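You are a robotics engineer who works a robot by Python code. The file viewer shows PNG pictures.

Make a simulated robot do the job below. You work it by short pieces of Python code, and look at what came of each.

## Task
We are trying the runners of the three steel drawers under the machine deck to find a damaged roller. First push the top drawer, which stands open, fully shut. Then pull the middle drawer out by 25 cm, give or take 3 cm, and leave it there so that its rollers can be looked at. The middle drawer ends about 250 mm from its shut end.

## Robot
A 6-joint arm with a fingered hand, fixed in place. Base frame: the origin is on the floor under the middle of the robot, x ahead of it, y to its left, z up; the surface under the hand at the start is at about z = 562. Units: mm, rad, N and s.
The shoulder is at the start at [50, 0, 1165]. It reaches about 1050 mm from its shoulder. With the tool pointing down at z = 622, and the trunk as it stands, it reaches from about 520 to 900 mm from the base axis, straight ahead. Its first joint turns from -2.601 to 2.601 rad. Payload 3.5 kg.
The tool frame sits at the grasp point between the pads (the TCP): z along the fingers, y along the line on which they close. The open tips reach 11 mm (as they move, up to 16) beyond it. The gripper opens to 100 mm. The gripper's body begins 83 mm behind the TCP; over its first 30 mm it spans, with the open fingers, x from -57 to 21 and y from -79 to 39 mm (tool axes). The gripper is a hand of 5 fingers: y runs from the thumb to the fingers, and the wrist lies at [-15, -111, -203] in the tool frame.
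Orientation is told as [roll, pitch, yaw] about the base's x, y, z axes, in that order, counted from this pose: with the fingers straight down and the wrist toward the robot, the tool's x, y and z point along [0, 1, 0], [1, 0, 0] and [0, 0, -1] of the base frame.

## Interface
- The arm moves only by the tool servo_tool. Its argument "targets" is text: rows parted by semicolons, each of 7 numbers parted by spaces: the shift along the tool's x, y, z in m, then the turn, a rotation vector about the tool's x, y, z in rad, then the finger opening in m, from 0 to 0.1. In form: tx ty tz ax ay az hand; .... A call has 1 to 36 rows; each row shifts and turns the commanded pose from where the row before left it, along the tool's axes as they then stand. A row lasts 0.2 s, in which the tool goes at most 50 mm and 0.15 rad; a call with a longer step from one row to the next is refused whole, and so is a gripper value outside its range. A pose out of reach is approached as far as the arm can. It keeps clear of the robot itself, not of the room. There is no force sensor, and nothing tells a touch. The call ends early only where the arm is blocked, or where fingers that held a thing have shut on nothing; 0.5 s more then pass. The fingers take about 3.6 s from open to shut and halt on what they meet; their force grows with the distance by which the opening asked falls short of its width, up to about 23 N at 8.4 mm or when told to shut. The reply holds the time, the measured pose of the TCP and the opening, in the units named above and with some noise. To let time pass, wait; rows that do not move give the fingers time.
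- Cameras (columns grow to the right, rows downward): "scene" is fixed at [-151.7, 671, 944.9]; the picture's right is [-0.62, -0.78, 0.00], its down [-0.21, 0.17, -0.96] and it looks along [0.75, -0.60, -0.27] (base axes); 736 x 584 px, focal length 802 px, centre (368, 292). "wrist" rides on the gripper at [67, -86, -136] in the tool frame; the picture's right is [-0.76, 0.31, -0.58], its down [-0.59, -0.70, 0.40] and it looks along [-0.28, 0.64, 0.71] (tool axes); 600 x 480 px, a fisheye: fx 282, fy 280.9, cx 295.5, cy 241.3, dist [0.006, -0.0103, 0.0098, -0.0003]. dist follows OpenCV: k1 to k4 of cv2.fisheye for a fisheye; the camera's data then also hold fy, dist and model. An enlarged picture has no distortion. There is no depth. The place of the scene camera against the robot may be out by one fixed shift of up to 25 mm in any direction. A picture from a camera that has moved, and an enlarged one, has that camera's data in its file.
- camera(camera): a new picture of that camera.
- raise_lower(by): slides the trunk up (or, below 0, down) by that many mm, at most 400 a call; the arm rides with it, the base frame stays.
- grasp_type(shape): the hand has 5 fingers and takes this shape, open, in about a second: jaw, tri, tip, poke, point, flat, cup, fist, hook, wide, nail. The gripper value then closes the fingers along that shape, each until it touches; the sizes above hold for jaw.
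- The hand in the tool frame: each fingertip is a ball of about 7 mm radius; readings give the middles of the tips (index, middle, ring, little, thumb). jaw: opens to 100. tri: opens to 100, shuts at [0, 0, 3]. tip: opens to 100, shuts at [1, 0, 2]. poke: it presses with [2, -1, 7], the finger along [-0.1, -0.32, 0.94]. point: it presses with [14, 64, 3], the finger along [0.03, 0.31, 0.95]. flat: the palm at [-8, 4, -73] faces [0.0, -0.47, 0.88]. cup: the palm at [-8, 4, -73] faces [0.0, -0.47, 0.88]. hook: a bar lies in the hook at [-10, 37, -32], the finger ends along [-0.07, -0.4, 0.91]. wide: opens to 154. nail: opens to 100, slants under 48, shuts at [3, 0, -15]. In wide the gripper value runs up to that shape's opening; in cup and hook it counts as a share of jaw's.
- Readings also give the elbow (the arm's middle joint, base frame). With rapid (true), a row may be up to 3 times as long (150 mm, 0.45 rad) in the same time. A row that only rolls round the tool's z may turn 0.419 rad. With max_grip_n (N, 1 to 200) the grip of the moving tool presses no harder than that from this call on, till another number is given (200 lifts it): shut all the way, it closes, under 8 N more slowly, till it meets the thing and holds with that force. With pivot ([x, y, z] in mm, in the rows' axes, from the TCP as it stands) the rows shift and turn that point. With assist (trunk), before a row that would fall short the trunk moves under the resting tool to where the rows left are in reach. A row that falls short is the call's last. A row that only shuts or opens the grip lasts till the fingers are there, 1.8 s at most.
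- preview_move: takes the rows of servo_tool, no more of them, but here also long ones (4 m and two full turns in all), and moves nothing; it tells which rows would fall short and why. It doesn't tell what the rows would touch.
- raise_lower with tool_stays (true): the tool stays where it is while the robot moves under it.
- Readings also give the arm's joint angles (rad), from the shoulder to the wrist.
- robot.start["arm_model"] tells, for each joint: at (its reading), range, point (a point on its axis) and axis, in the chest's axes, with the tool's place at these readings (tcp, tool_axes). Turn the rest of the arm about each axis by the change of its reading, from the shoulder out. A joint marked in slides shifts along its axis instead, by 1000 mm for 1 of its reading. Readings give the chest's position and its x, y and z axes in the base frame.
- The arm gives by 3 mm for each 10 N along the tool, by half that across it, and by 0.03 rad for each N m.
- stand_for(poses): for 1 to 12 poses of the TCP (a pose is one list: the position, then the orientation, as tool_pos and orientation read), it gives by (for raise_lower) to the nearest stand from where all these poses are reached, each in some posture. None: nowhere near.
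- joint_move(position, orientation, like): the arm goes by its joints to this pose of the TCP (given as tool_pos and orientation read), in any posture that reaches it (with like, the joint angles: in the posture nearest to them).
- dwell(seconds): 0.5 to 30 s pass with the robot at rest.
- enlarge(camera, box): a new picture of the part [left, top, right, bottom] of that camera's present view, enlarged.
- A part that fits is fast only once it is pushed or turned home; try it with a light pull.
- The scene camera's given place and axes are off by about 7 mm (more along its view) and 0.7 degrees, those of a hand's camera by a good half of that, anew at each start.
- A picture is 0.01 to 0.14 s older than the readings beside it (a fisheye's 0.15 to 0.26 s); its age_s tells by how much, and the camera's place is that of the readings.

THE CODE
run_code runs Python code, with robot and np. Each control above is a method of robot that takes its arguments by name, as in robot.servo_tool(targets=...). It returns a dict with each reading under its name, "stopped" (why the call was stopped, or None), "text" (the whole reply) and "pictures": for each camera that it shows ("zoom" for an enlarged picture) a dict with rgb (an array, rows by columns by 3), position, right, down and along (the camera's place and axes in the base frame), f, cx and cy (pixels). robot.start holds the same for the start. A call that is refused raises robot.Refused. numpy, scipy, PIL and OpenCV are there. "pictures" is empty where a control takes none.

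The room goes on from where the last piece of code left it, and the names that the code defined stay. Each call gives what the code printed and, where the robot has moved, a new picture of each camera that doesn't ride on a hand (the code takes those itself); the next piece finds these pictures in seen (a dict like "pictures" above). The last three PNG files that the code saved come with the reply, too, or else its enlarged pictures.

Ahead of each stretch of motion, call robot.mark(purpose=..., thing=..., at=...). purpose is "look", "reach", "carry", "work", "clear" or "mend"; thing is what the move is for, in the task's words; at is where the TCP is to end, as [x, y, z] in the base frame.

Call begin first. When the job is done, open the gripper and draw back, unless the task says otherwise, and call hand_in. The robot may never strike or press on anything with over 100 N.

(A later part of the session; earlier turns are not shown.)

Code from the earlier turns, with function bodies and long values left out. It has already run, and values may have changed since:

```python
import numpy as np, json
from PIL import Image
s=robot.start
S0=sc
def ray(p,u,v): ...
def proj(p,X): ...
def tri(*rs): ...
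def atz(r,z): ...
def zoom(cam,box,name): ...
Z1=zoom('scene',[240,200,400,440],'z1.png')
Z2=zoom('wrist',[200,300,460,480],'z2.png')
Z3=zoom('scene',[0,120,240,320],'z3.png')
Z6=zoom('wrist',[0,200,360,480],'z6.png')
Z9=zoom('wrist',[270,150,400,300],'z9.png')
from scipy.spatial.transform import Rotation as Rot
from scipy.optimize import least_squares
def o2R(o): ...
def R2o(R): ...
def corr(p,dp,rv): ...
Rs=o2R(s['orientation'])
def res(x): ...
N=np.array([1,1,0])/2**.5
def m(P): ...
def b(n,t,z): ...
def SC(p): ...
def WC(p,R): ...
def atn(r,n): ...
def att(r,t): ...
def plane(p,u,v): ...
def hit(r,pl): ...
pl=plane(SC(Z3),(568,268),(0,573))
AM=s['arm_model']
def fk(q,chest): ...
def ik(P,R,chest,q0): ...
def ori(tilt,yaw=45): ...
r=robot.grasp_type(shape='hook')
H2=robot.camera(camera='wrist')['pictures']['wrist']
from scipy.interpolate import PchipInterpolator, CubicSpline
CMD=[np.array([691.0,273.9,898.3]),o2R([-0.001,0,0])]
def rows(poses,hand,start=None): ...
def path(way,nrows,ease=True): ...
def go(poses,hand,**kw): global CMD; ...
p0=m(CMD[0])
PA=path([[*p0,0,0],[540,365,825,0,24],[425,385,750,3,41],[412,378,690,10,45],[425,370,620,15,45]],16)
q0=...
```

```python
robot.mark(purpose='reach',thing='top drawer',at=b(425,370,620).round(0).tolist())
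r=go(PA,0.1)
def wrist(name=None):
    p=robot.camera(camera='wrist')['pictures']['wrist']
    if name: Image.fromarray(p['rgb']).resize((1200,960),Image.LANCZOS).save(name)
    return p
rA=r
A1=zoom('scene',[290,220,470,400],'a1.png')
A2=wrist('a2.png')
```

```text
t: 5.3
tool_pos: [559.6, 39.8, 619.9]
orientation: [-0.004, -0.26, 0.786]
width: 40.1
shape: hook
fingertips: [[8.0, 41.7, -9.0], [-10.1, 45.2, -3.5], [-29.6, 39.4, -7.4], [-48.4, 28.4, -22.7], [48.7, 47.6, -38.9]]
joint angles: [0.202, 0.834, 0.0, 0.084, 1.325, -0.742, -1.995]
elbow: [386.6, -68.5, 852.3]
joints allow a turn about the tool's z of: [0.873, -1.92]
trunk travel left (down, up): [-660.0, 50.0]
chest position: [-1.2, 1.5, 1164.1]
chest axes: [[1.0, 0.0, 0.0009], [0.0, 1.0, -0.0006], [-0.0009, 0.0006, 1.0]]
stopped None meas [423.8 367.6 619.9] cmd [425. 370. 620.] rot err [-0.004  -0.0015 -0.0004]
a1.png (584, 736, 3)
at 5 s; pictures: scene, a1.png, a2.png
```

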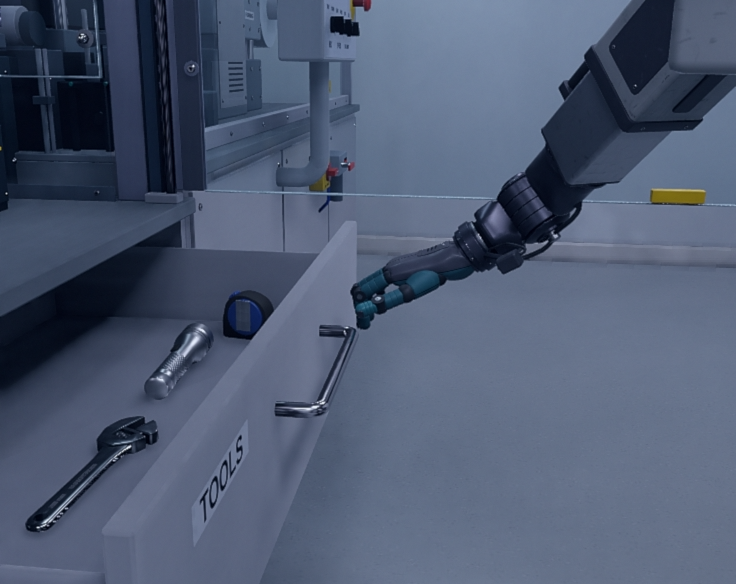

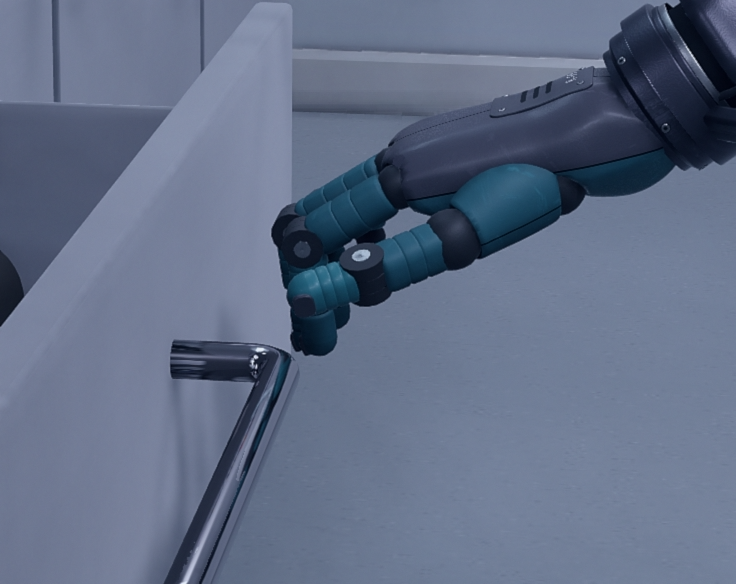

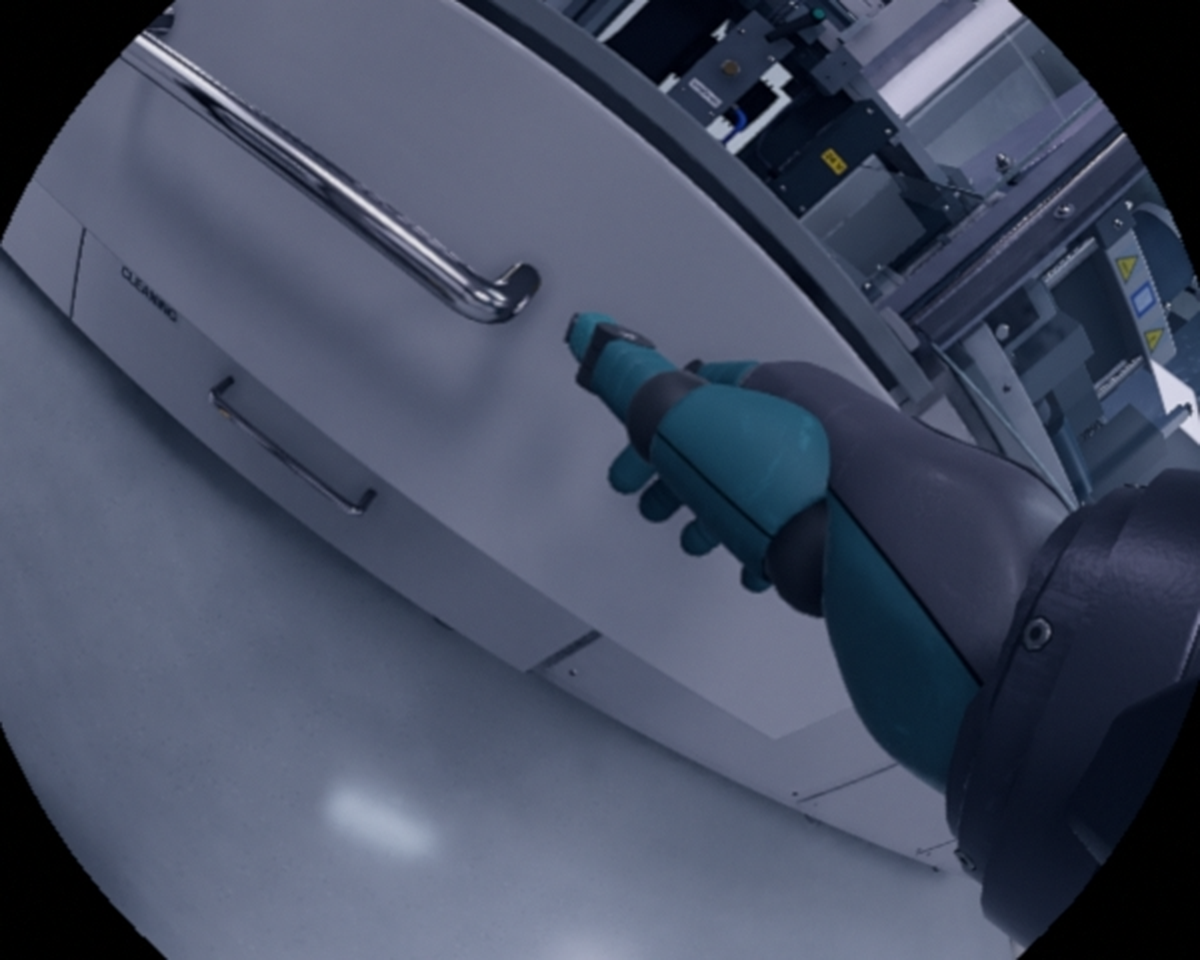

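```python
RA=o2R(rA['orientation']);PAm=np.array(rA['tool_pos'])
wa=WC(A2,RA)
for i,t in enumerate(rA['fingertips']):
    P=PAm+RA@t; print(i,m(P),proj(SC(A1),P).round(),(proj(wa,P)*2).round())
X,e=tri(ray(SC(A1),173,359),ray(wa,521/2,284/2));print('foot',m(X),e)
X,e=tri(ray(SC(Z1),456,345),ray(wa,775/2,739/2));print('lower corner',m(X),e)
print('lower edge',[m(atn(ray(wa,u/2,v/2),505)) for u,v in [(85,229),(600,632),(775,739)]])
print('upper edge',[m(atn(ray(wa,u/2,v/2),505)) for u,v in [(460,3),(700,185),(850,350)]])
for n in (755,770):
    print(n,[m(atn(ray(wa,u/2,v/2),n)) for u,v in [(229,381),(371,494),(528,671),(72,318),(85,229),(592,630)]])
A3=zoom('wrist',[20,90,320,360],'a3.png')
```

```text
0 [461.8 359.5 639.3] [320. 344.] [621. 477.]
1 [466.6 377.6 634.9] [313. 340.] [651. 506.]
2 [460.  397.1 637.3] [335. 320.] [693. 544.]
3 [445.4 415.8 649.3] [377. 279.] [754. 583.]
4 [459.9 318.7 669.5] [313. 299.] [586. 340.]
foot [506.2 292.4 652.3] [0.7, 0.7]
lower corner [501.6 598.1 533.8] [1.8, 1.8]
lower edge [array([505. ,  66.1, 528.8]), array([505. , 439.8, 527.4]), array([505. , 604.4, 527.9])]
upper edge [array([505. , 208.4, 721.7]), array([505. , 315. , 722.8]), array([505. , 397.7, 721. ])]
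755 [array([755. ,  74.3, 242.9]), array([755. , 293.1, 241.5]), array([755. , 611.5, 122. ]), array([ 755. , -225.6,  124.9]), array([ 755. , -225.4,  274.7]), array([755. , 608.7, 266.7])]
770 [array([770. ,  66.8, 226.6]), array([770. , 293. , 225.1]), array([770. , 622. , 101.7]), array([ 770. , -243.1,  104.6]), array([ 770. , -242.9,  259.4]), array([770. , 619.1, 251.1])]
a3.png (600, 600, 3)
at 5 s; pictures: a3.png
```

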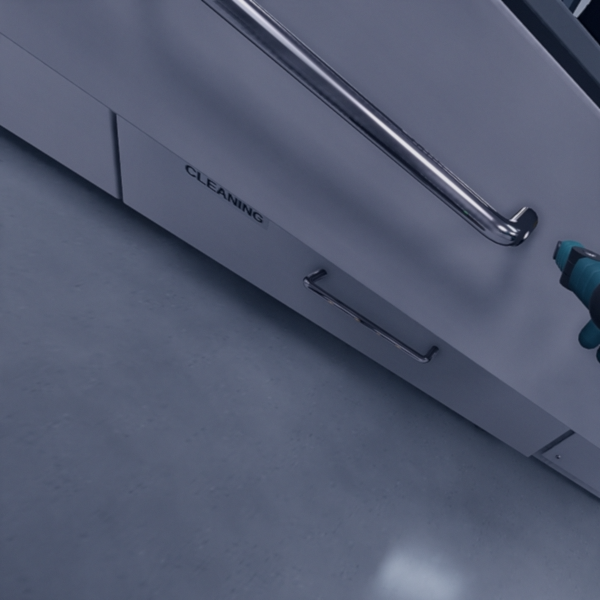

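```python
robot.mark(purpose='work',thing='top drawer',at=b(700,370,620).round(0).tolist())
steps=[5,7,5,4,4,4,6,8,10,12]+[13]*12+[11,9,7,4,2]
ns=425+np.cumsum(steps);print(ns[-1],len(ns))
r=go([(b(n,370,620),ori(15)) for n in ns],0.1);rB=r
B1=zoom('scene',[100,200,280,400],'b1.png')
B2=wrist('b2.png')
```

```text
679 27
t: 11.1
tool_pos: [741.1, 219.2, 622.7]
orientation: [-0.004, -0.268, 0.785]
width: 40.1
shape: hook
fingertips: [[8.0, 41.7, -9.0], [-10.5, 43.9, -2.5], [-29.6, 39.4, -7.4], [-48.4, 28.4, -22.7], [48.7, 47.6, -38.9]]
joint angles: [-0.159, 1.005, 0.0, 0.225, 1.213, -0.513, -1.581]
elbow: [556.2, 83.8, 839.8]
joints allow a turn about the tool's z of: [0.349, -1.396]
trunk travel left (down, up): [-660.0, 50.0]
chest position: [-0.9, 1.7, 1164.0]
chest axes: [[1.0, 0.0, 0.0007], [0.0, 1.0, -0.0007], [-0.0007, 0.0007, 1.0]]
stopped None meas [679.  369.  622.7] cmd [679. 370. 620.] rot err [ 0.0017 -0.0071 -0.0014]
b1.png (584, 736, 3)
at 11 s; pictures: scene, b1.png, b2.png
```

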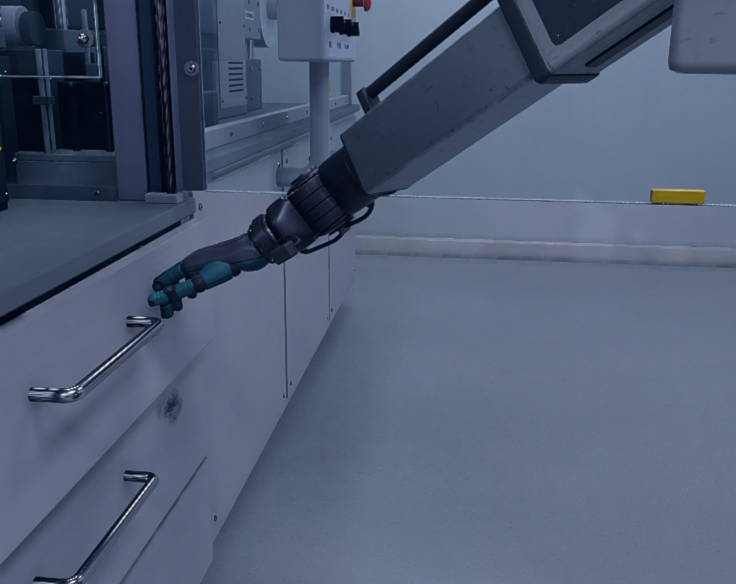

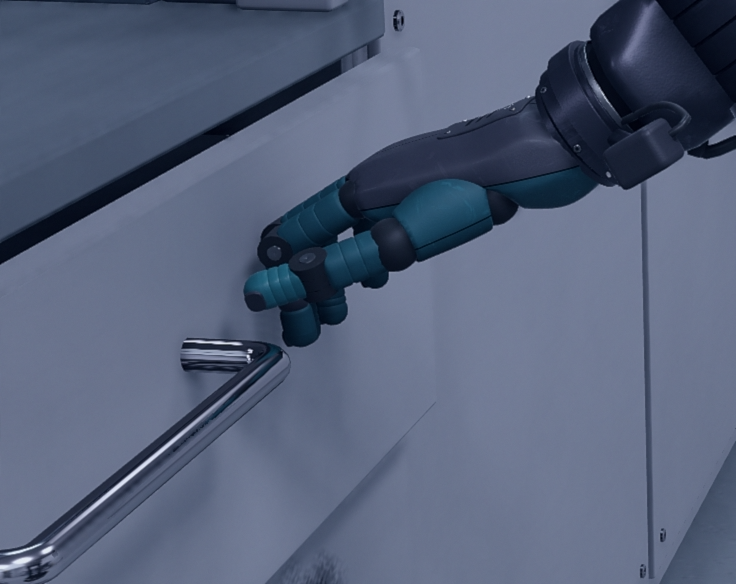

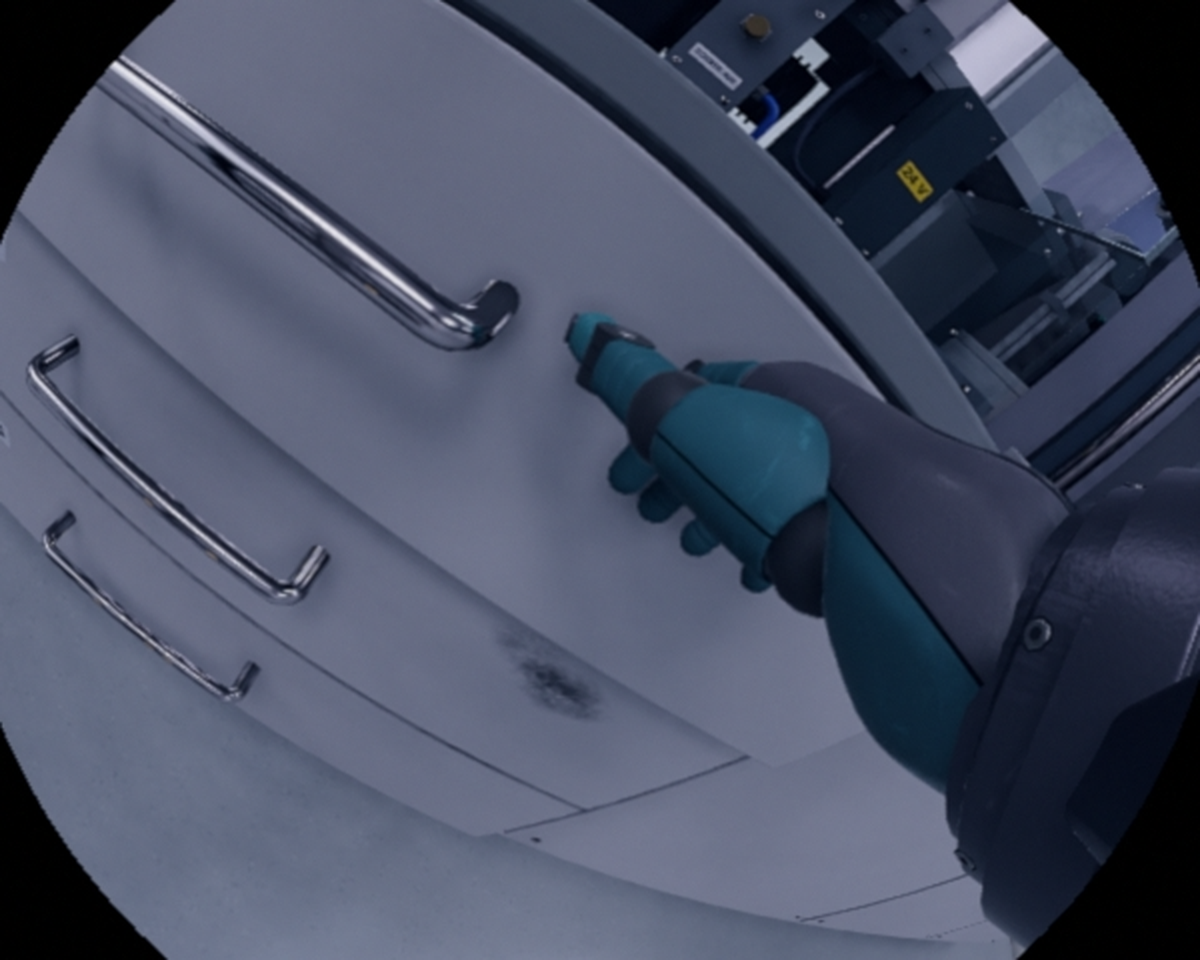

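```python
B3=zoom('scene',[10,440,190,584],'b3.png')
B4=zoom('scene',[10,290,190,434],'b4.png')
B5=zoom('wrist',[5,150,185,330],'b5.png')
```

```text
b3.png (584, 736, 3)
b4.png (584, 736, 3)
b5.png (600, 600, 3)
at 11 s; pictures: b3.png, b4.png, b5.png
```

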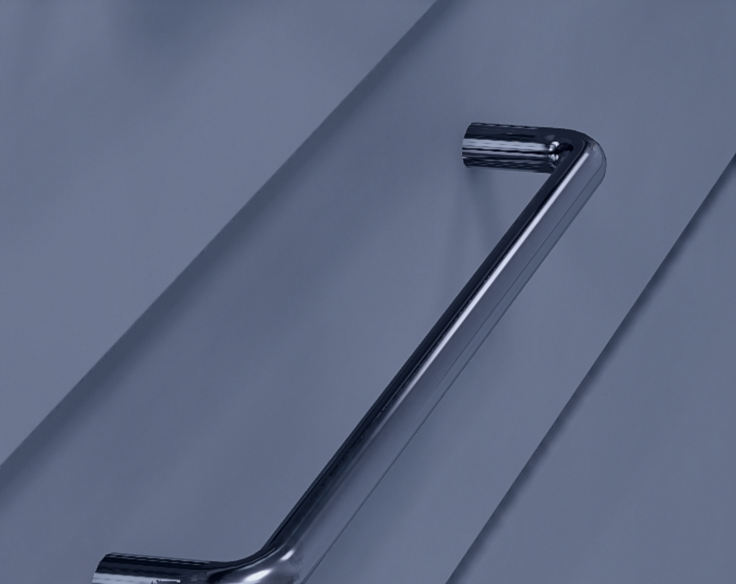

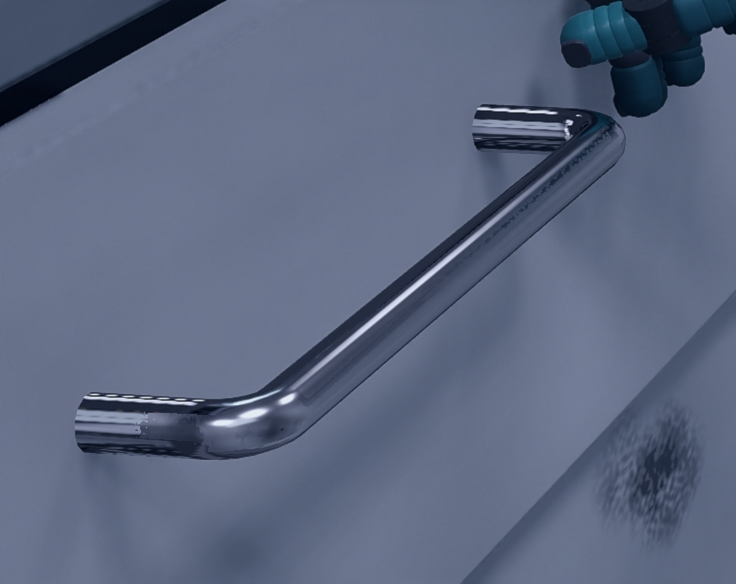

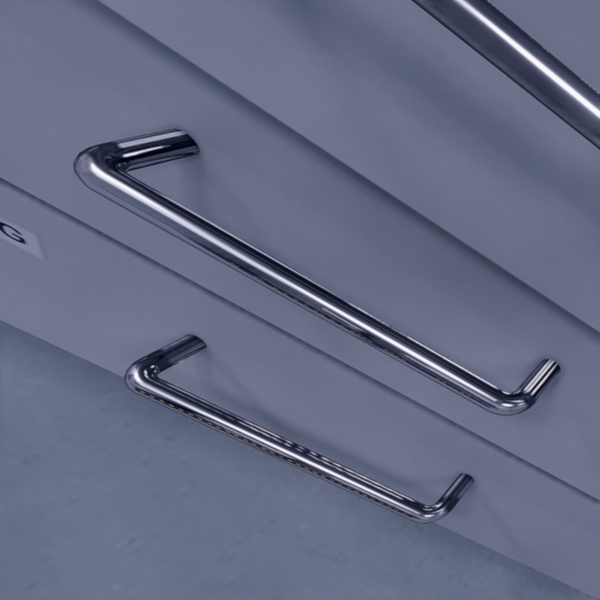

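```python
RB=o2R(rB['orientation']);PB=np.array(rB['tool_pos'])
wb=WC(B2,RB);wz=WC(B5,RB)
X,e=tri(ray(SC(B4),478,127),ray(wb,499/2,300/2));print('top foot R',m(X),e);tf=X
print('top foot L',m(atz(ray(SC(B4),85,422),X[2])))
X,e=tri(ray(SC(B3),468,144),ray(wz,551,366));print('mid foot R',m(X),e);mf=X
X,e=tri(ray(SC(B3),101,580),ray(wz,188,143));print('mid foot L',m(X),e)
print('same t',m(att(ray(SC(B4),478,127),292.5)),m(att(ray(SC(B3),468,144),292.5)))
X,e=tri(ray(WC(A3,RA),434,349),ray(wz,467,479));print('bot foot R',m(X),e)
print('mid bar',[m(atz(ray(SC(B3),*u),mf[2])) for u in [(570,180),(447,350),(305,540)]],[m(atz(ray(wz,*u),mf[2])) for u in [(150,208),(300,293),(480,393)]])
print('top bar',[m(atz(ray(SC(B4),*u),tf[2])) for u in [(590,155),(450,274),(300,402)]])
for i,t in enumerate(rB['fingertips']):
    P=PB+RB@t; print(i,m(P),proj(SC(B1),P).round(),proj(SC(B4),P).round())
# hand profile from picture A1
for nm,u,xx in [('PIP idx',(302,247),20),('mid PIP front',(272,232),-5),('MCP idx',(393,184),12),('thumb tip',(308,294),49),('thumb IP',(366,275),43),('idx tip',(316,337),8)]:
    P=att(ray(SC(A1),*u),m(PAm)[1]-xx);print(nm,m(P)-m(PAm),(RA.T@(P-PAm)).round(1))
```

```text
top foot R [736.9 293.9 652.2] [0.7, 0.7]
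top foot L [737.5  72.8 652.2]
mid foot R [755.3 294.6 449.9] [0.5, 0.5]
mid foot L [758.1  77.6 447.6] [0.5, 0.5]
same t [736.5 292.5 653.3] [754.  292.5 450.8]
bot foot R [758.5 293.9 236.8] [1.2, 1.2]
mid bar [array([715.5, 277. , 449.9]), array([714. , 182.7, 449.9]), array([713.8,  95.9, 449.9])] [array([715.9, 107. , 449.9]), array([715.5, 174.7, 449.9]), array([715.9, 273.3, 449.9])]
top bar [array([696.4, 275.5, 652.2]), array([695.9, 176.7, 652.2]), array([695.2,  90.8, 652.2])]
0 [716.9 361.  642.4] [293. 333.] [629.  98.]
1 [720.7 379.5 636.8] [301. 333.] [639.  97.]
2 [715.  398.6 640.4] [327. 313.] [676.  70.]
3 [700.3 417.4 652.3] [372. 278.] [738.  21.]
4 [714.7 320.2 672.6] [259. 292.] [582.  40.]
PIP idx [ 43.8 -20.   60.7] [ 19.7  57.9 -47.5]
mid PIP front [58.3  5.  59. ] [ -5.2  71.4 -42. ]
MCP idx [ 11.1 -12.   84. ] [ 11.6  32.3 -78.4]
thumb tip [ 37.9 -49.   51.4] [ 48.8  49.9 -40.2]
thumb IP [ 17.6 -43.   57.7] [ 42.7  31.9 -51.4]
idx tip [39.5 -8.  22.1] [  7.9  43.9 -11.3]
at 11 s; pictures: none, as the robot has not moved
```

```python
robot.mark(purpose='work',thing='top drawer',at=b(701,370,620).round(0).tolist())
ns=679+np.cumsum([3,4,4,4,3,2,2])
r=go([(b(n,370,620),ori(15)) for n in ns],0.1);rC=r
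C1=zoom('scene',[10,290,190,434],'c1.png')
C3=zoom('scene',[0,180,330,584],'c3.png')
C2=wrist('c2.png')
```

```text
t: 13.0
tool_pos: [755.1, 233.7, 622.4]
orientation: [-0.003, -0.278, 0.783]
width: 39.7
shape: hook
fingertips: [[8.0, 41.7, -9.0], [-9.4, 41.8, -3.1], [-29.6, 39.4, -7.4], [-48.4, 28.4, -22.7], [48.7, 47.6, -38.9]]
joint angles: [-0.178, 1.016, 0.0, 0.239, 1.216, -0.504, -1.566]
elbow: [570.2, 94.0, 840.3]
joints allow a turn about the tool's z of: [0.349, -1.047]
trunk travel left (down, up): [-660.0, 50.0]
chest position: [-1.4, 1.5, 1164.0]
chest axes: [[1.0, -0.0001, 0.001], [0.0001, 1.0, -0.0006], [-0.001, 0.0006, 1.0]]
stopped None meas [699.2 368.7 622.4] cmd [701. 370. 620.] rot err [ 0.0094 -0.0135 -0.0032]
c1.png (584, 736, 3)
c3.png (584, 736, 3)
at 13 s; pictures: scene, c1.png, c3.png, c2.png
```

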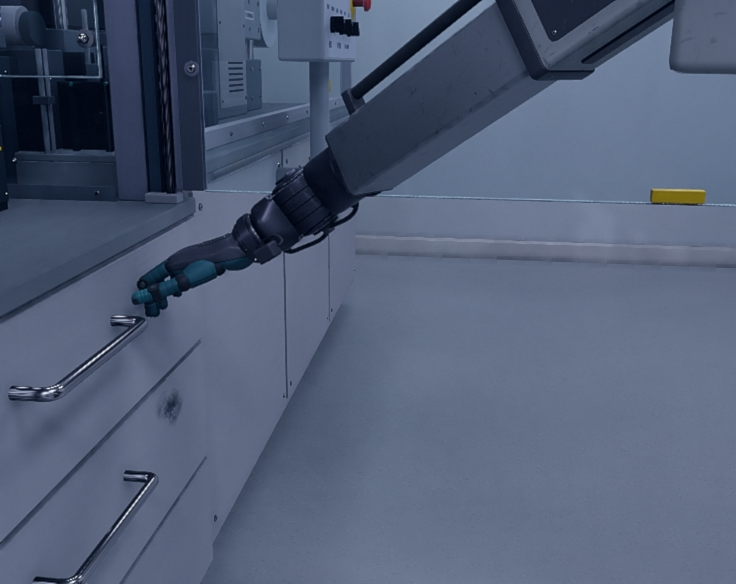

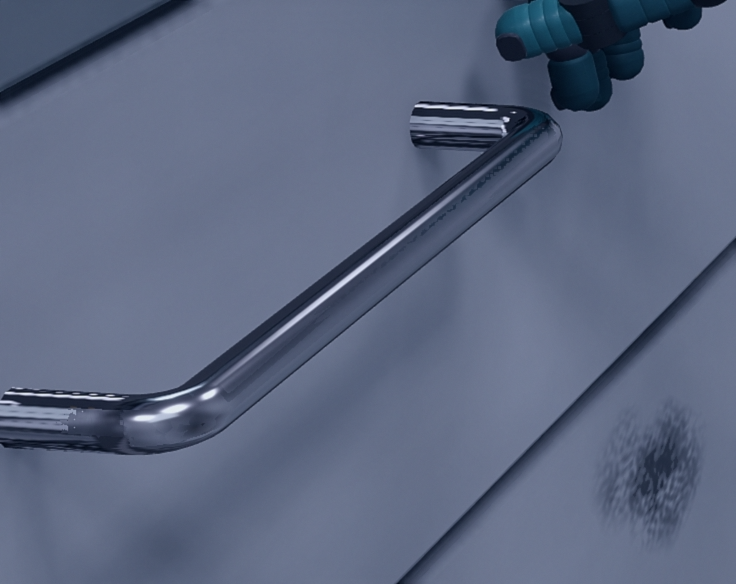

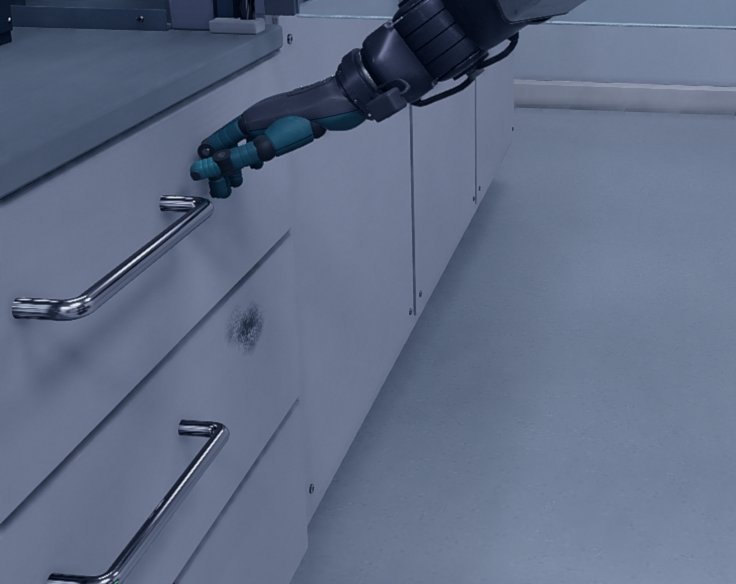

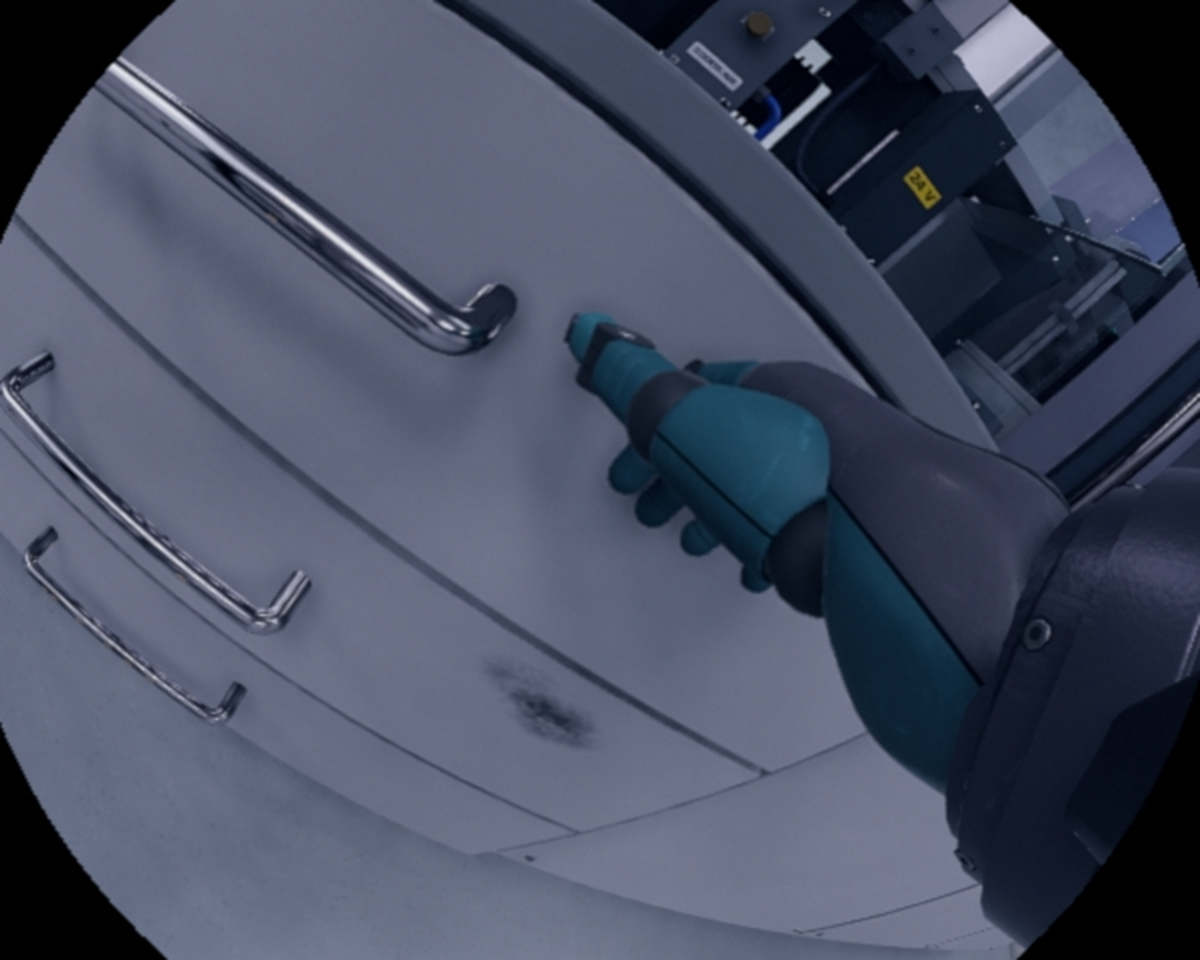

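```python
RC=o2R(rC['orientation']);wc=WC(C2,RC)
print('top foot',m(att(ray(SC(C1),416,124),293.9)), tri(ray(SC(C1),416,124),ray(wc,496/2,303/2))[0]@N, 'mid',m(tri(ray(SC(B3),468,144),ray(wc,302/2,578/2))[0]))
C4=zoom('scene',[150,300,250,400],'c4.png')
C5=zoom('wrist',[330,340,430,430],'c5.png')
C6=zoom('scene',[120,180,300,480],'c6.png')
```

```text
top foot [755.9 293.9 652.9] 755.3314636634699 mid [755.  292.1 451.8]
c4.png (584, 736, 3)
c5.png (600, 600, 3)
c6.png (584, 736, 3)
at 13 s; pictures: c4.png, c5.png, c6.png
```

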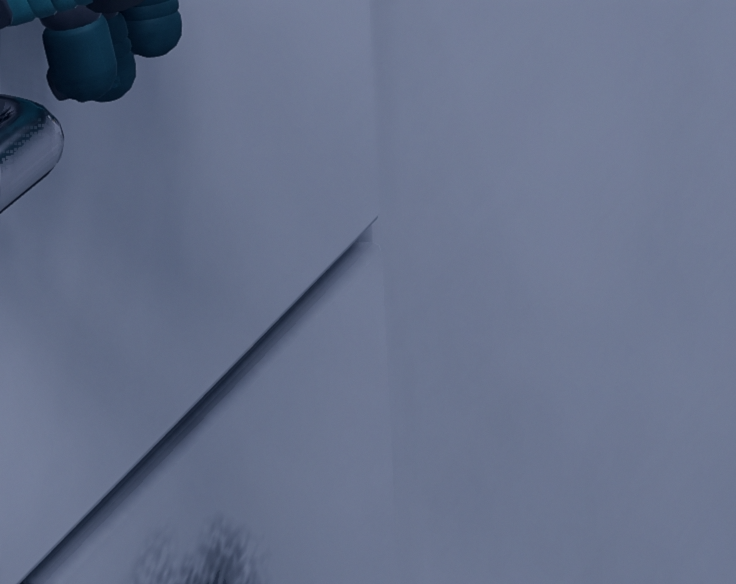

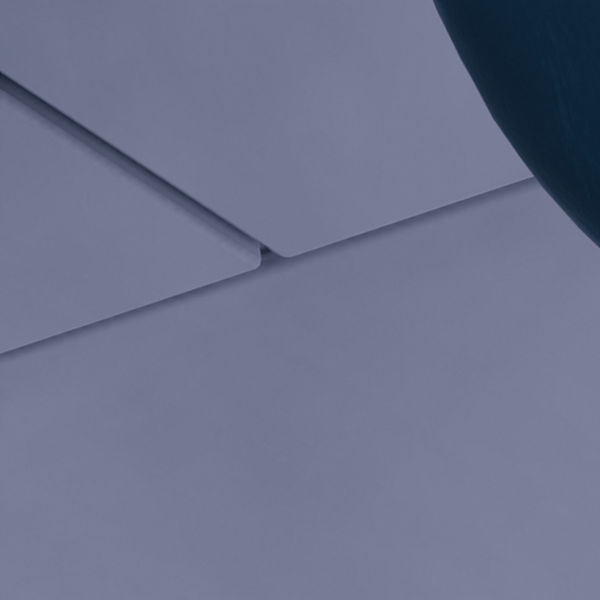

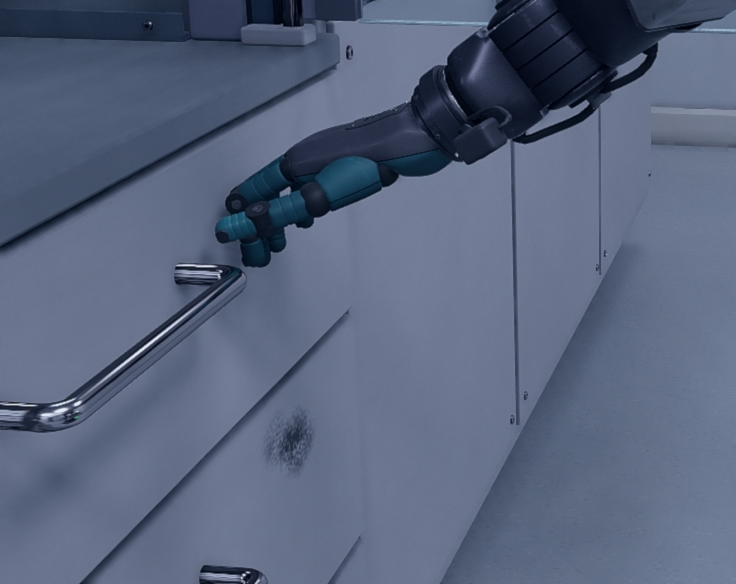

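```python
HP=[([8,41.7,-9],7),([-10,45,-3.5],7),([-29.6,39.4,-7.4],7),([-48.4,28.4,-22.7],7),([48.7,48.5,-39.5],8),([42.7,31.9,-51.4],11),([13,58,-47.5],10),([-8,62,-44],10),([-28,57,-46],10),([-10,54,-20],7.5),([12,32,-78],14),([-10,34,-80],15),([-45,25,-80],14),([35,8,-70],13),([25,-20,-90],20),([67,-86,-136],30)]
def segd(P,a,c):
    a=np.array(a,float);c=np.array(c,float);u=np.clip((P-a)@(c-a)/((c-a)@(c-a)),0,1);return np.linalg.norm(P-a-u*(c-a))
def clear(P,R,z,nf=755.5):
    out=[]
    for p,rr in HP:
        X=m(P+R@np.array(p));nb=nf-40.5
        out.append(min(segd(X,[nb,73,z],[nb,294,z]),segd(X,[nb,294,z],[nf,294,z]))-6.5-rr)
    return np.array(out).round(1)
def face(P,R,nf=755.5): return round(min(nf-m(P+R@np.array(p))[0]-rr for p,rr in HP),1)
PC=path([[701,370,620,15,45],[678,366,604,15.5,45.5],[662,325,555,18,48],[668,255,500,21,52],[688,215,468,23,53]],14)
q0=rC['joint angles']
for P,R in PC:
    q0=ik(P,R,np.array([-1,1.9,1165]),q0);print(m(P),clear(P,R,652).min(),clear(P,R,450).min(),face(P,R),q0.round(2))
print(robot.preview_move(targets=rows(PC,0.1))['text'])
for (n,t,z,cz) in [(688,215,468,1060),(688,215,468,945),(701,215,445,945),(701,215,430,945),(701,215,420,945),(701,215,410,945),(692,215,410,945),(570,215,410,945),(438,215,410,945)]:
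    P,R=b(n,t,z),ori(23,53)
    q0=ik(P,R,np.array([-1,1.9,cz]),q0);print((n,t,z,cz),q0.round(3),clear(P,R,450)[:10],face(P,R))
print(robot.stand_for(poses=[[*b(n,215,z),*R2o(ori(23,53))] for n,z in [(688,468),(701,410),(570,410),(435,410)]])['text'])
```

```text
[695.6 369.8 617.2] 16.8 185.1 1.4 [-0.17  1.01  0.    0.24  1.19 -0.51 -1.55]
[685.6 368.4 611.2] 12.9 179.0 11.6 [-0.16  1.    0.    0.24  1.22 -0.51 -1.59]
[676.3 364.9 601.2] 7.5 168.7 21.3 [-0.16  0.98  0.    0.23  1.27 -0.52 -1.65]
[668.7 354.2 585.3] 7.6 150.7 29.6 [-0.16  0.95  0.    0.23  1.34 -0.52 -1.74]
[663.5 338.5 568.4] 21.6 130.9 35.6 [-0.17  0.91  0.    0.23  1.43 -0.52 -1.83]
[662.  322.6 552.7] 24.3 112.3 37.9 [-0.19  0.89  0.    0.24  1.51 -0.52 -1.91]
[662.5 306.4 538.7] 35.0 95.3 38.0 [-0.21  0.86  0.    0.24  1.58 -0.53 -1.98]
[663.8 289.  525.4] 38.9 80.7 37.5 [-0.23  0.84  0.    0.25  1.64 -0.53 -2.05]
[665.7 271.4 512.4] 47.2 68.1 36.3 [-0.25  0.82  0.    0.25  1.7  -0.53 -2.11]
[668.1 254.5 499.6] 56.8 55.7 34.7 [-0.28  0.79  0.    0.26  1.77 -0.54 -2.17]
[673.6 238.4 486.8] 65.6 43.2 30.0 [-0.3   0.78  0.    0.27  1.84 -0.54 -2.23]
[680.3 226.6 477.3] 72.1 34.7 23.9 [-0.33  0.77  0.    0.27  1.89 -0.53 -2.27]
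[685.4 218.8 471.1] 76.6 29.9 19.3 [-0.34  0.76  0.    0.28  1.93 -0.53 -2.3 ]
[688. 215. 468.] 78.9 27.8 16.9 [-0.35  0.76  0.    0.28  1.94 -0.53 -2.31]
every row is in reach
fingertips at the last pose, as now bent (base frame): [[653.0, 367.0, 493.0], [669.0, 359.0, 488.0], [682.0, 344.0, 491.0], [688.0, 320.0, 501.0], [617.0, 388.0, 523.0]]
(688, 215, 468, 1060) [-0.35   0.862  0.     0.209  1.766 -0.5   -2.108] [29.6 27.8 28.  36.6 59.  63.9 68.1 67.3 66.8 45.7] 16.9
(688, 215, 468, 945) [-0.35   1.003  0.     0.141  1.505 -0.491 -1.811] [29.6 27.8 28.  36.6 59.  63.9 68.1 67.3 66.8 45.7] 16.9
(701, 215, 445, 945) [-0.36   0.983  0.     0.163  1.548 -0.481 -1.854] [14.1 17.9 15.4 15.2 36.4 38.4 47.7 48.9 47.8 31. ] 3.9
(701, 215, 430, 945) [-0.36   0.964  0.     0.172  1.585 -0.481 -1.895] [ 6.4 13.6  9.8  2.  21.7 23.7 33.5 35.5 34.2 20.9] 3.9
(701, 215, 420, 945) [-0.36   0.951  0.     0.177  1.609 -0.482 -1.922] [ 6.6 15.1 11.  -3.5 12.1 14.2 24.4 27.2 25.7 16.4] 3.9
(701, 215, 410, 945) [-0.36   0.939  0.     0.183  1.632 -0.482 -1.948] [11.3 19.7 15.7 -0.8  2.8  5.1 15.9 19.8 17.9 14.9] 3.9
(692, 215, 410, 945) [-0.353  0.931  0.     0.177  1.641 -0.488 -1.963] [ 5.1 12.9  9.3 -5.5  0.8 10.5 11.6 13.8 12.4  5.9] 12.9
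(570, 215, 410, 945) [-0.231  0.819  0.     0.094  1.73  -0.595 -2.158] [ 99.2  92.2  95.8 108.  109.3 125.7  98.9  90.8  93.2  88.1] 134.9
(438, 215, 410, 945) [-0.008  0.677  0.     0.023  1.712 -0.766 -2.345] [230.6 223.2 227.  239.8 240.9 257.  229.2 221.2 223.7 220.1] 266.9
by: None
at 13 s; pictures: scene
```

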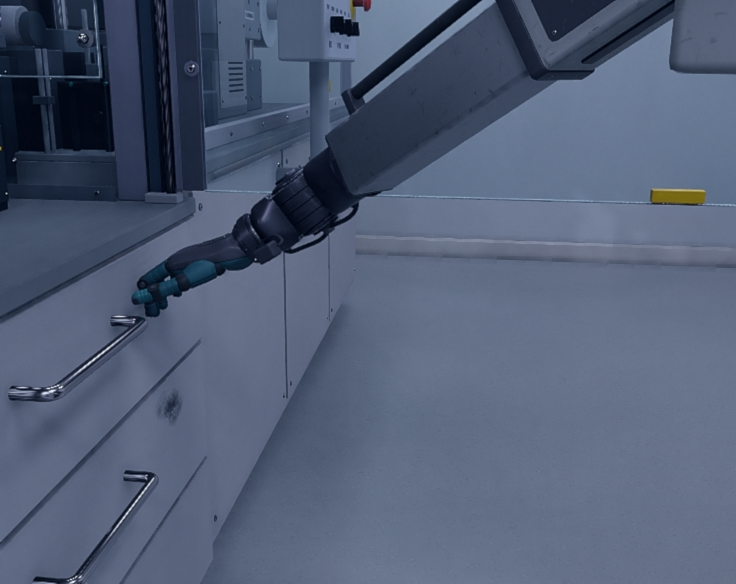

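```python
def sf(lst): return robot.stand_for(poses=[[*b(n,t,z),*R2o(ori(ti,ya))] for n,t,z,ti,ya in lst])['by']
for n in (701,570,500,470,450,435):
    print(n,sf([(n,215,410,23,53)]))
for t in (200,215,230):
  for ti in (23,15,8):
    for ya in (53,60):
        R=ori(ti,ya);P=m(b(463,t+10,450)-R@[-10,33,-29])
        print(t,ti,ya,P,sf([(*P,ti,ya)]),sf([(*P,ti,ya),(701,t,410,23,53)]))
```

```text
701 -300.0
570 -200.0
500 -200.0
470 -200.0
450 None
435 None
200 23 53 [442.7 202.7 410.4] None None
200 23 60 [442.  205.3 410.4] -200.0 -200.0
200 15 53 [437.5 203.5 413.4] -200.0 -200.0
200 15 60 [436.9 206.6 413.4] -200.0 -200.0
200 8 53 [433.2 204.1 416.7] -200.0 -200.0
200 8 60 [432.7 207.8 416.7] -200.0 -200.0
215 23 53 [442.7 217.7 410.4] None None
215 23 60 [442.  220.3 410.4] -200.0 -200.0
215 15 53 [437.5 218.5 413.4] -200.0 -200.0
215 15 60 [436.9 221.6 413.4] -200.0 -200.0
215 8 53 [433.2 219.1 416.7] -200.0 -200.0
215 8 60 [432.7 222.8 416.7] -200.0 -200.0
230 23 53 [442.7 232.7 410.4] -200.0 -200.0
230 23 60 [442.  235.3 410.4] -200.0 -200.0
230 15 53 [437.5 233.5 413.4] -200.0 -200.0
230 15 60 [436.9 236.6 413.4] -200.0 -200.0
230 8 53 [433.2 234.1 416.7] -200.0 -200.0
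230 8 60 [432.7 237.8 416.7] -100.0 -200.0
at 13 s; pictures: scene
```

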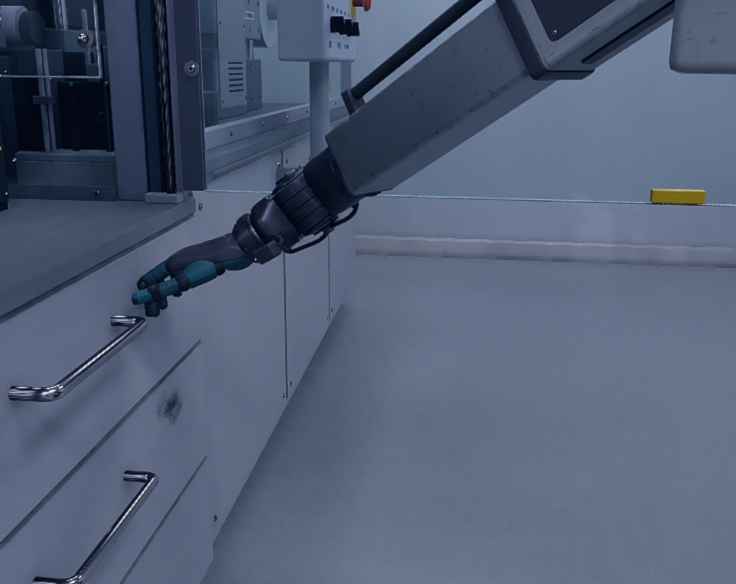

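```python
PC=path([[701,370,620,15,45],[672,367,606,15.5,45.5],[659,326,555,18,49],[667,258,500,21,53],[686,220,470,23,55]],14)
print([ (clear(P,R,652).min()) for P,R in PC])
print(robot.preview_move(targets=rows(PC,0.1))['text'])
robot.mark(purpose='reach',thing='middle drawer handle',at=b(701,220,412).round(0).tolist())
r=go(PC,0.1)
r=robot.raise_lower(by=-215,tool_stays=True);print(r['text'],m(r['tool_pos']));rD=r
D1=zoom('scene',[40,420,220,564],'d1.png')
D2=wrist('d2.png')
```

```text
[np.float64(17.5), np.float64(14.7), np.float64(11.0), np.float64(8.9), np.float64(20.2), np.float64(24.1), np.float64(33.6), np.float64(39.8), np.float64(47.0), np.float64(55.9), np.float64(64.6), np.float64(70.8), np.float64(75.1), np.float64(77.4)]
every row is in reach
fingertips at the last pose, as now bent (base frame): [[654.0, 362.0, 495.0], [671.0, 355.0, 490.0], [684.0, 340.0, 493.0], [691.0, 317.0, 503.0], [617.0, 382.0, 525.0]]
t: 16.8
tool_pos: [641.8, 329.7, 472.0]
orientation: [-0.001, -0.403, 0.964]
width: 40.3
shape: hook
fingertips: [[8.0, 41.7, -9.0], [-10.3, 44.2, -3.2], [-29.6, 39.4, -7.4], [-48.4, 28.4, -22.7], [48.7, 47.6, -38.9]]
joint angles: [-0.33, 0.764, 0.0, 0.284, 1.873, -0.567, -2.276]
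elbow: [485.9, 147.8, 688.2]
joints allow a turn about the tool's z of: [0.0, -0.873]
trunk travel left (down, up): [-660.0, 50.0]
chest position: [0.6, 1.2, 1164.3]
chest axes: [[1.0, 0.0, 0.0007], [0.0, 1.0, -0.0011], [-0.0007, 0.0011, 1.0]]
stopped None meas [687.  220.7 472. ] cmd [686. 220. 470.] rot err [ 0.0008 -0.0017  0.0037]
t: 19.1
tool_pos: [640.6, 329.7, 472.0]
orientation: [-0.003, -0.403, 0.964]
width: 40.3
shape: hook
fingertips: [[8.0, 41.7, -9.0], [-10.3, 44.2, -3.2], [-29.6, 39.4, -7.4], [-48.4, 28.4, -22.7], [48.7, 47.6, -38.9]]
joint angles: [-0.33, 0.778, 0.0, 0.271, 1.852, -0.562, -2.251]
elbow: [481.6, 149.2, 688.2]
out of reach, approached as far as the arm can: row 1
trunk travel left (down, up): [-645.0, 65.0]
chest position: [-1.6, 1.3, 1150.4]
chest axes: [[1.0, 0.0, 0.0008], [0.0, 1.0, -0.0012], [-0.0008, 0.0012, 1.0]] [686.1 219.8 472. ]
d1.png (584, 736, 3)
at 19 s; pictures: scene, d1.png, d2.png
```

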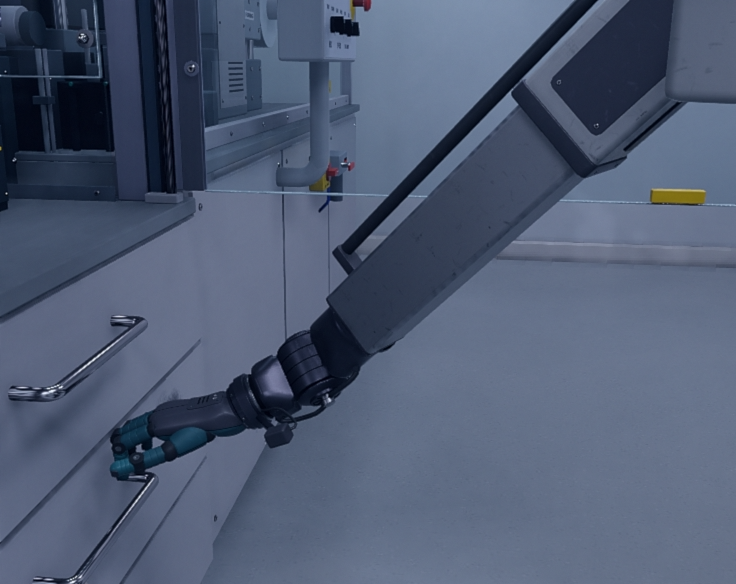

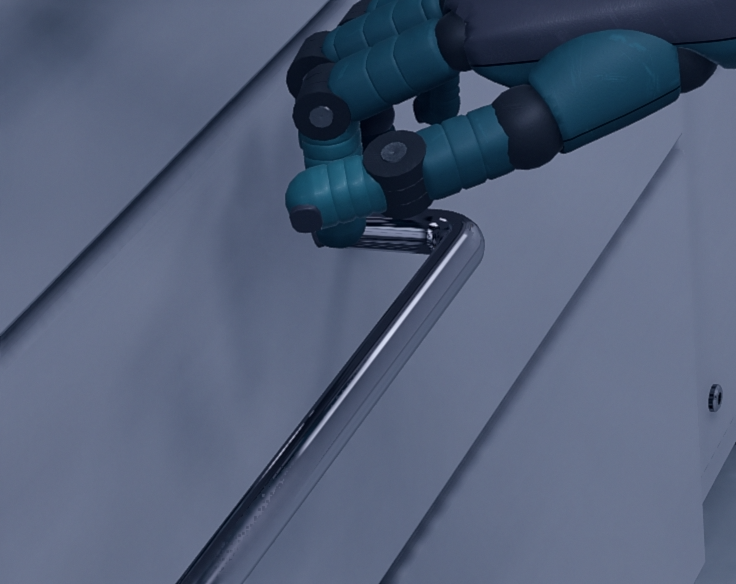

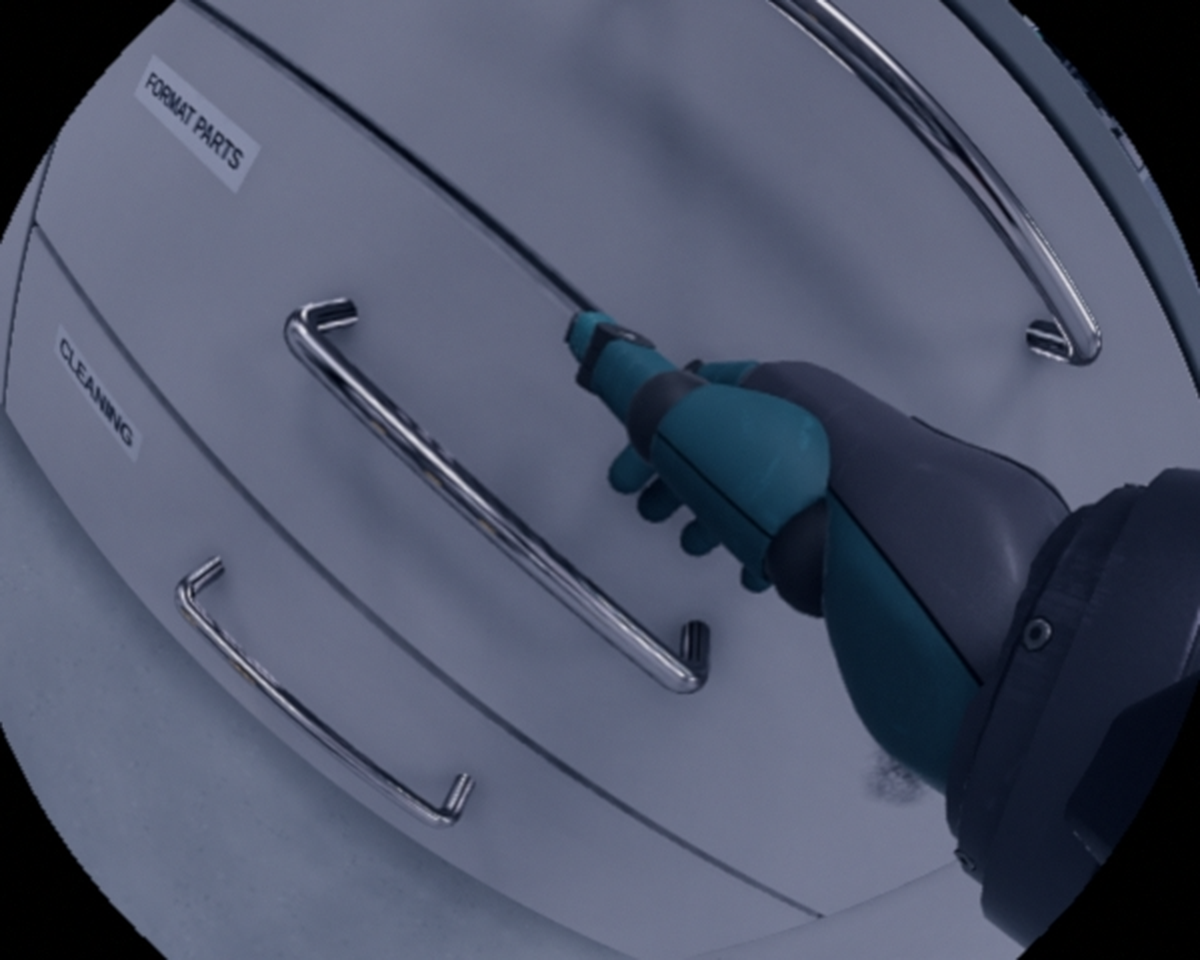

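```python
print({k:v for k,v in rD.items() if k not in('text','pictures')})
for way in ([[686,220,470,23,55],[686,220,670,23,55]],[[686,220,470,23,55],[701,220,445,23,55],[701,220,412,23,55]],[[686,220,470,23,55],[701,220,412,23,55],[600,220,412,20,55],[440,220,412,17,55]]):
    print(robot.preview_move(targets=rows(path(way,12,False),0.1))['text']);print()
RD=o2R(rD['orientation']);wd=WC(D2,RD)
X,e=tri(ray(SC(B3),468,144),ray(wd,696/2,630/2));print('mid foot R',m(X),e)
X,e=tri(ray(SC(B3),101,580),ray(wd,347/2,311/2));print('mid foot L',m(X),e)
X,e=tri(ray(SC(C1),416,124),ray(wd,1038/2,337/2));print('top foot R',m(X),e)
pl=plane(SC(B3),(570,180),(305,540))
print([m(hit(ray(wd,u/2,v/2),pl)) for u,v in [(340,378),(490,517),(650,657)]])
for i,t in enumerate(rD['fingertips']):
    P=np.array(rD['tool_pos'])+RD@t; print(i,m(P),proj(SC(D1),P).round())
```

```text
{'stopped': None, 't': 19.1, 'tool_pos': [640.6, 329.7, 472.0], 'orientation': [-0.003, -0.403, 0.964], 'width': 40.3, 'shape': 'hook', 'fingertips': [[8.0, 41.7, -9.0], [-10.3, 44.2, -3.2], [-29.6, 39.4, -7.4], [-48.4, 28.4, -22.7], [48.7, 47.6, -38.9]], 'joint angles': [-0.33, 0.778, 0.0, 0.271, 1.852, -0.562, -2.251], 'elbow': [481.6, 149.2, 688.2], 'out of reach, approached as far as the arm can': 'row 1', 'trunk travel left (down, up)': [-645.0, 65.0], 'chest position': [-1.6, 1.3, 1150.4], 'chest axes': [[1.0, 0.0, 0.0008], [0.0, 1.0, -0.0012], [-0.0008, 0.0012, 1.0]]}
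every row is in reach
fingertips at the last pose, as now bent (base frame): [[653.0, 362.0, 697.0], [671.0, 357.0, 693.0], [683.0, 340.0, 695.0], [690.0, 317.0, 705.0], [616.0, 381.0, 727.0]]

would fall short: row 10, 11, 12 (row 10: the arm would meet the robot's body; short by 5.0 mm and 0.0 rad; the last pose is in reach with the trunk moved by -100.0 mm; with assist the robot looks for a place from which the rows are in reach)
fingertips at the last pose, as now bent (base frame): [[664.0, 373.0, 439.0], [682.0, 368.0, 435.0], [694.0, 351.0, 437.0], [701.0, 328.0, 447.0], [627.0, 392.0, 469.0]]

would fall short: row 2, 3, 4, 5, 6, 7, 8, 9, 10, 11, 12 (row 2: the arm would meet the robot's body; short by 16.0 mm and 0.0 rad; the last pose is in reach with the trunk moved by -200.0 mm; with assist the robot looks for a place from which the rows are in reach)
fingertips at the last pose, as now bent (base frame): [[482.0, 190.0, 435.0], [500.0, 184.0, 430.0], [511.0, 167.0, 433.0], [519.0, 145.0, 445.0], [447.0, 211.0, 465.0]]

mid foot R [752.1 288.6 452.9] [0.1, 0.1]
mid foot L [755.9  74.1 451. ] [1.1, 1.1]
top foot R [755.6 291.8 652.8] [1.0, 1.0]
[array([711.4, 107.5, 453.4]), array([712.7, 183.3, 452.6]), array([715.8, 267. , 449.4])]
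0 [719.  205.8 496.6] [330. 235.]
1 [726.7 223.  492.3] [330. 218.]
2 [724.1 243.  494.3] [366. 179.]
3 [711.6 264.4 504.2] [434. 117.]
4 [705.6 166.7 526.3] [311. 209.]
at 19 s; pictures: scene
```

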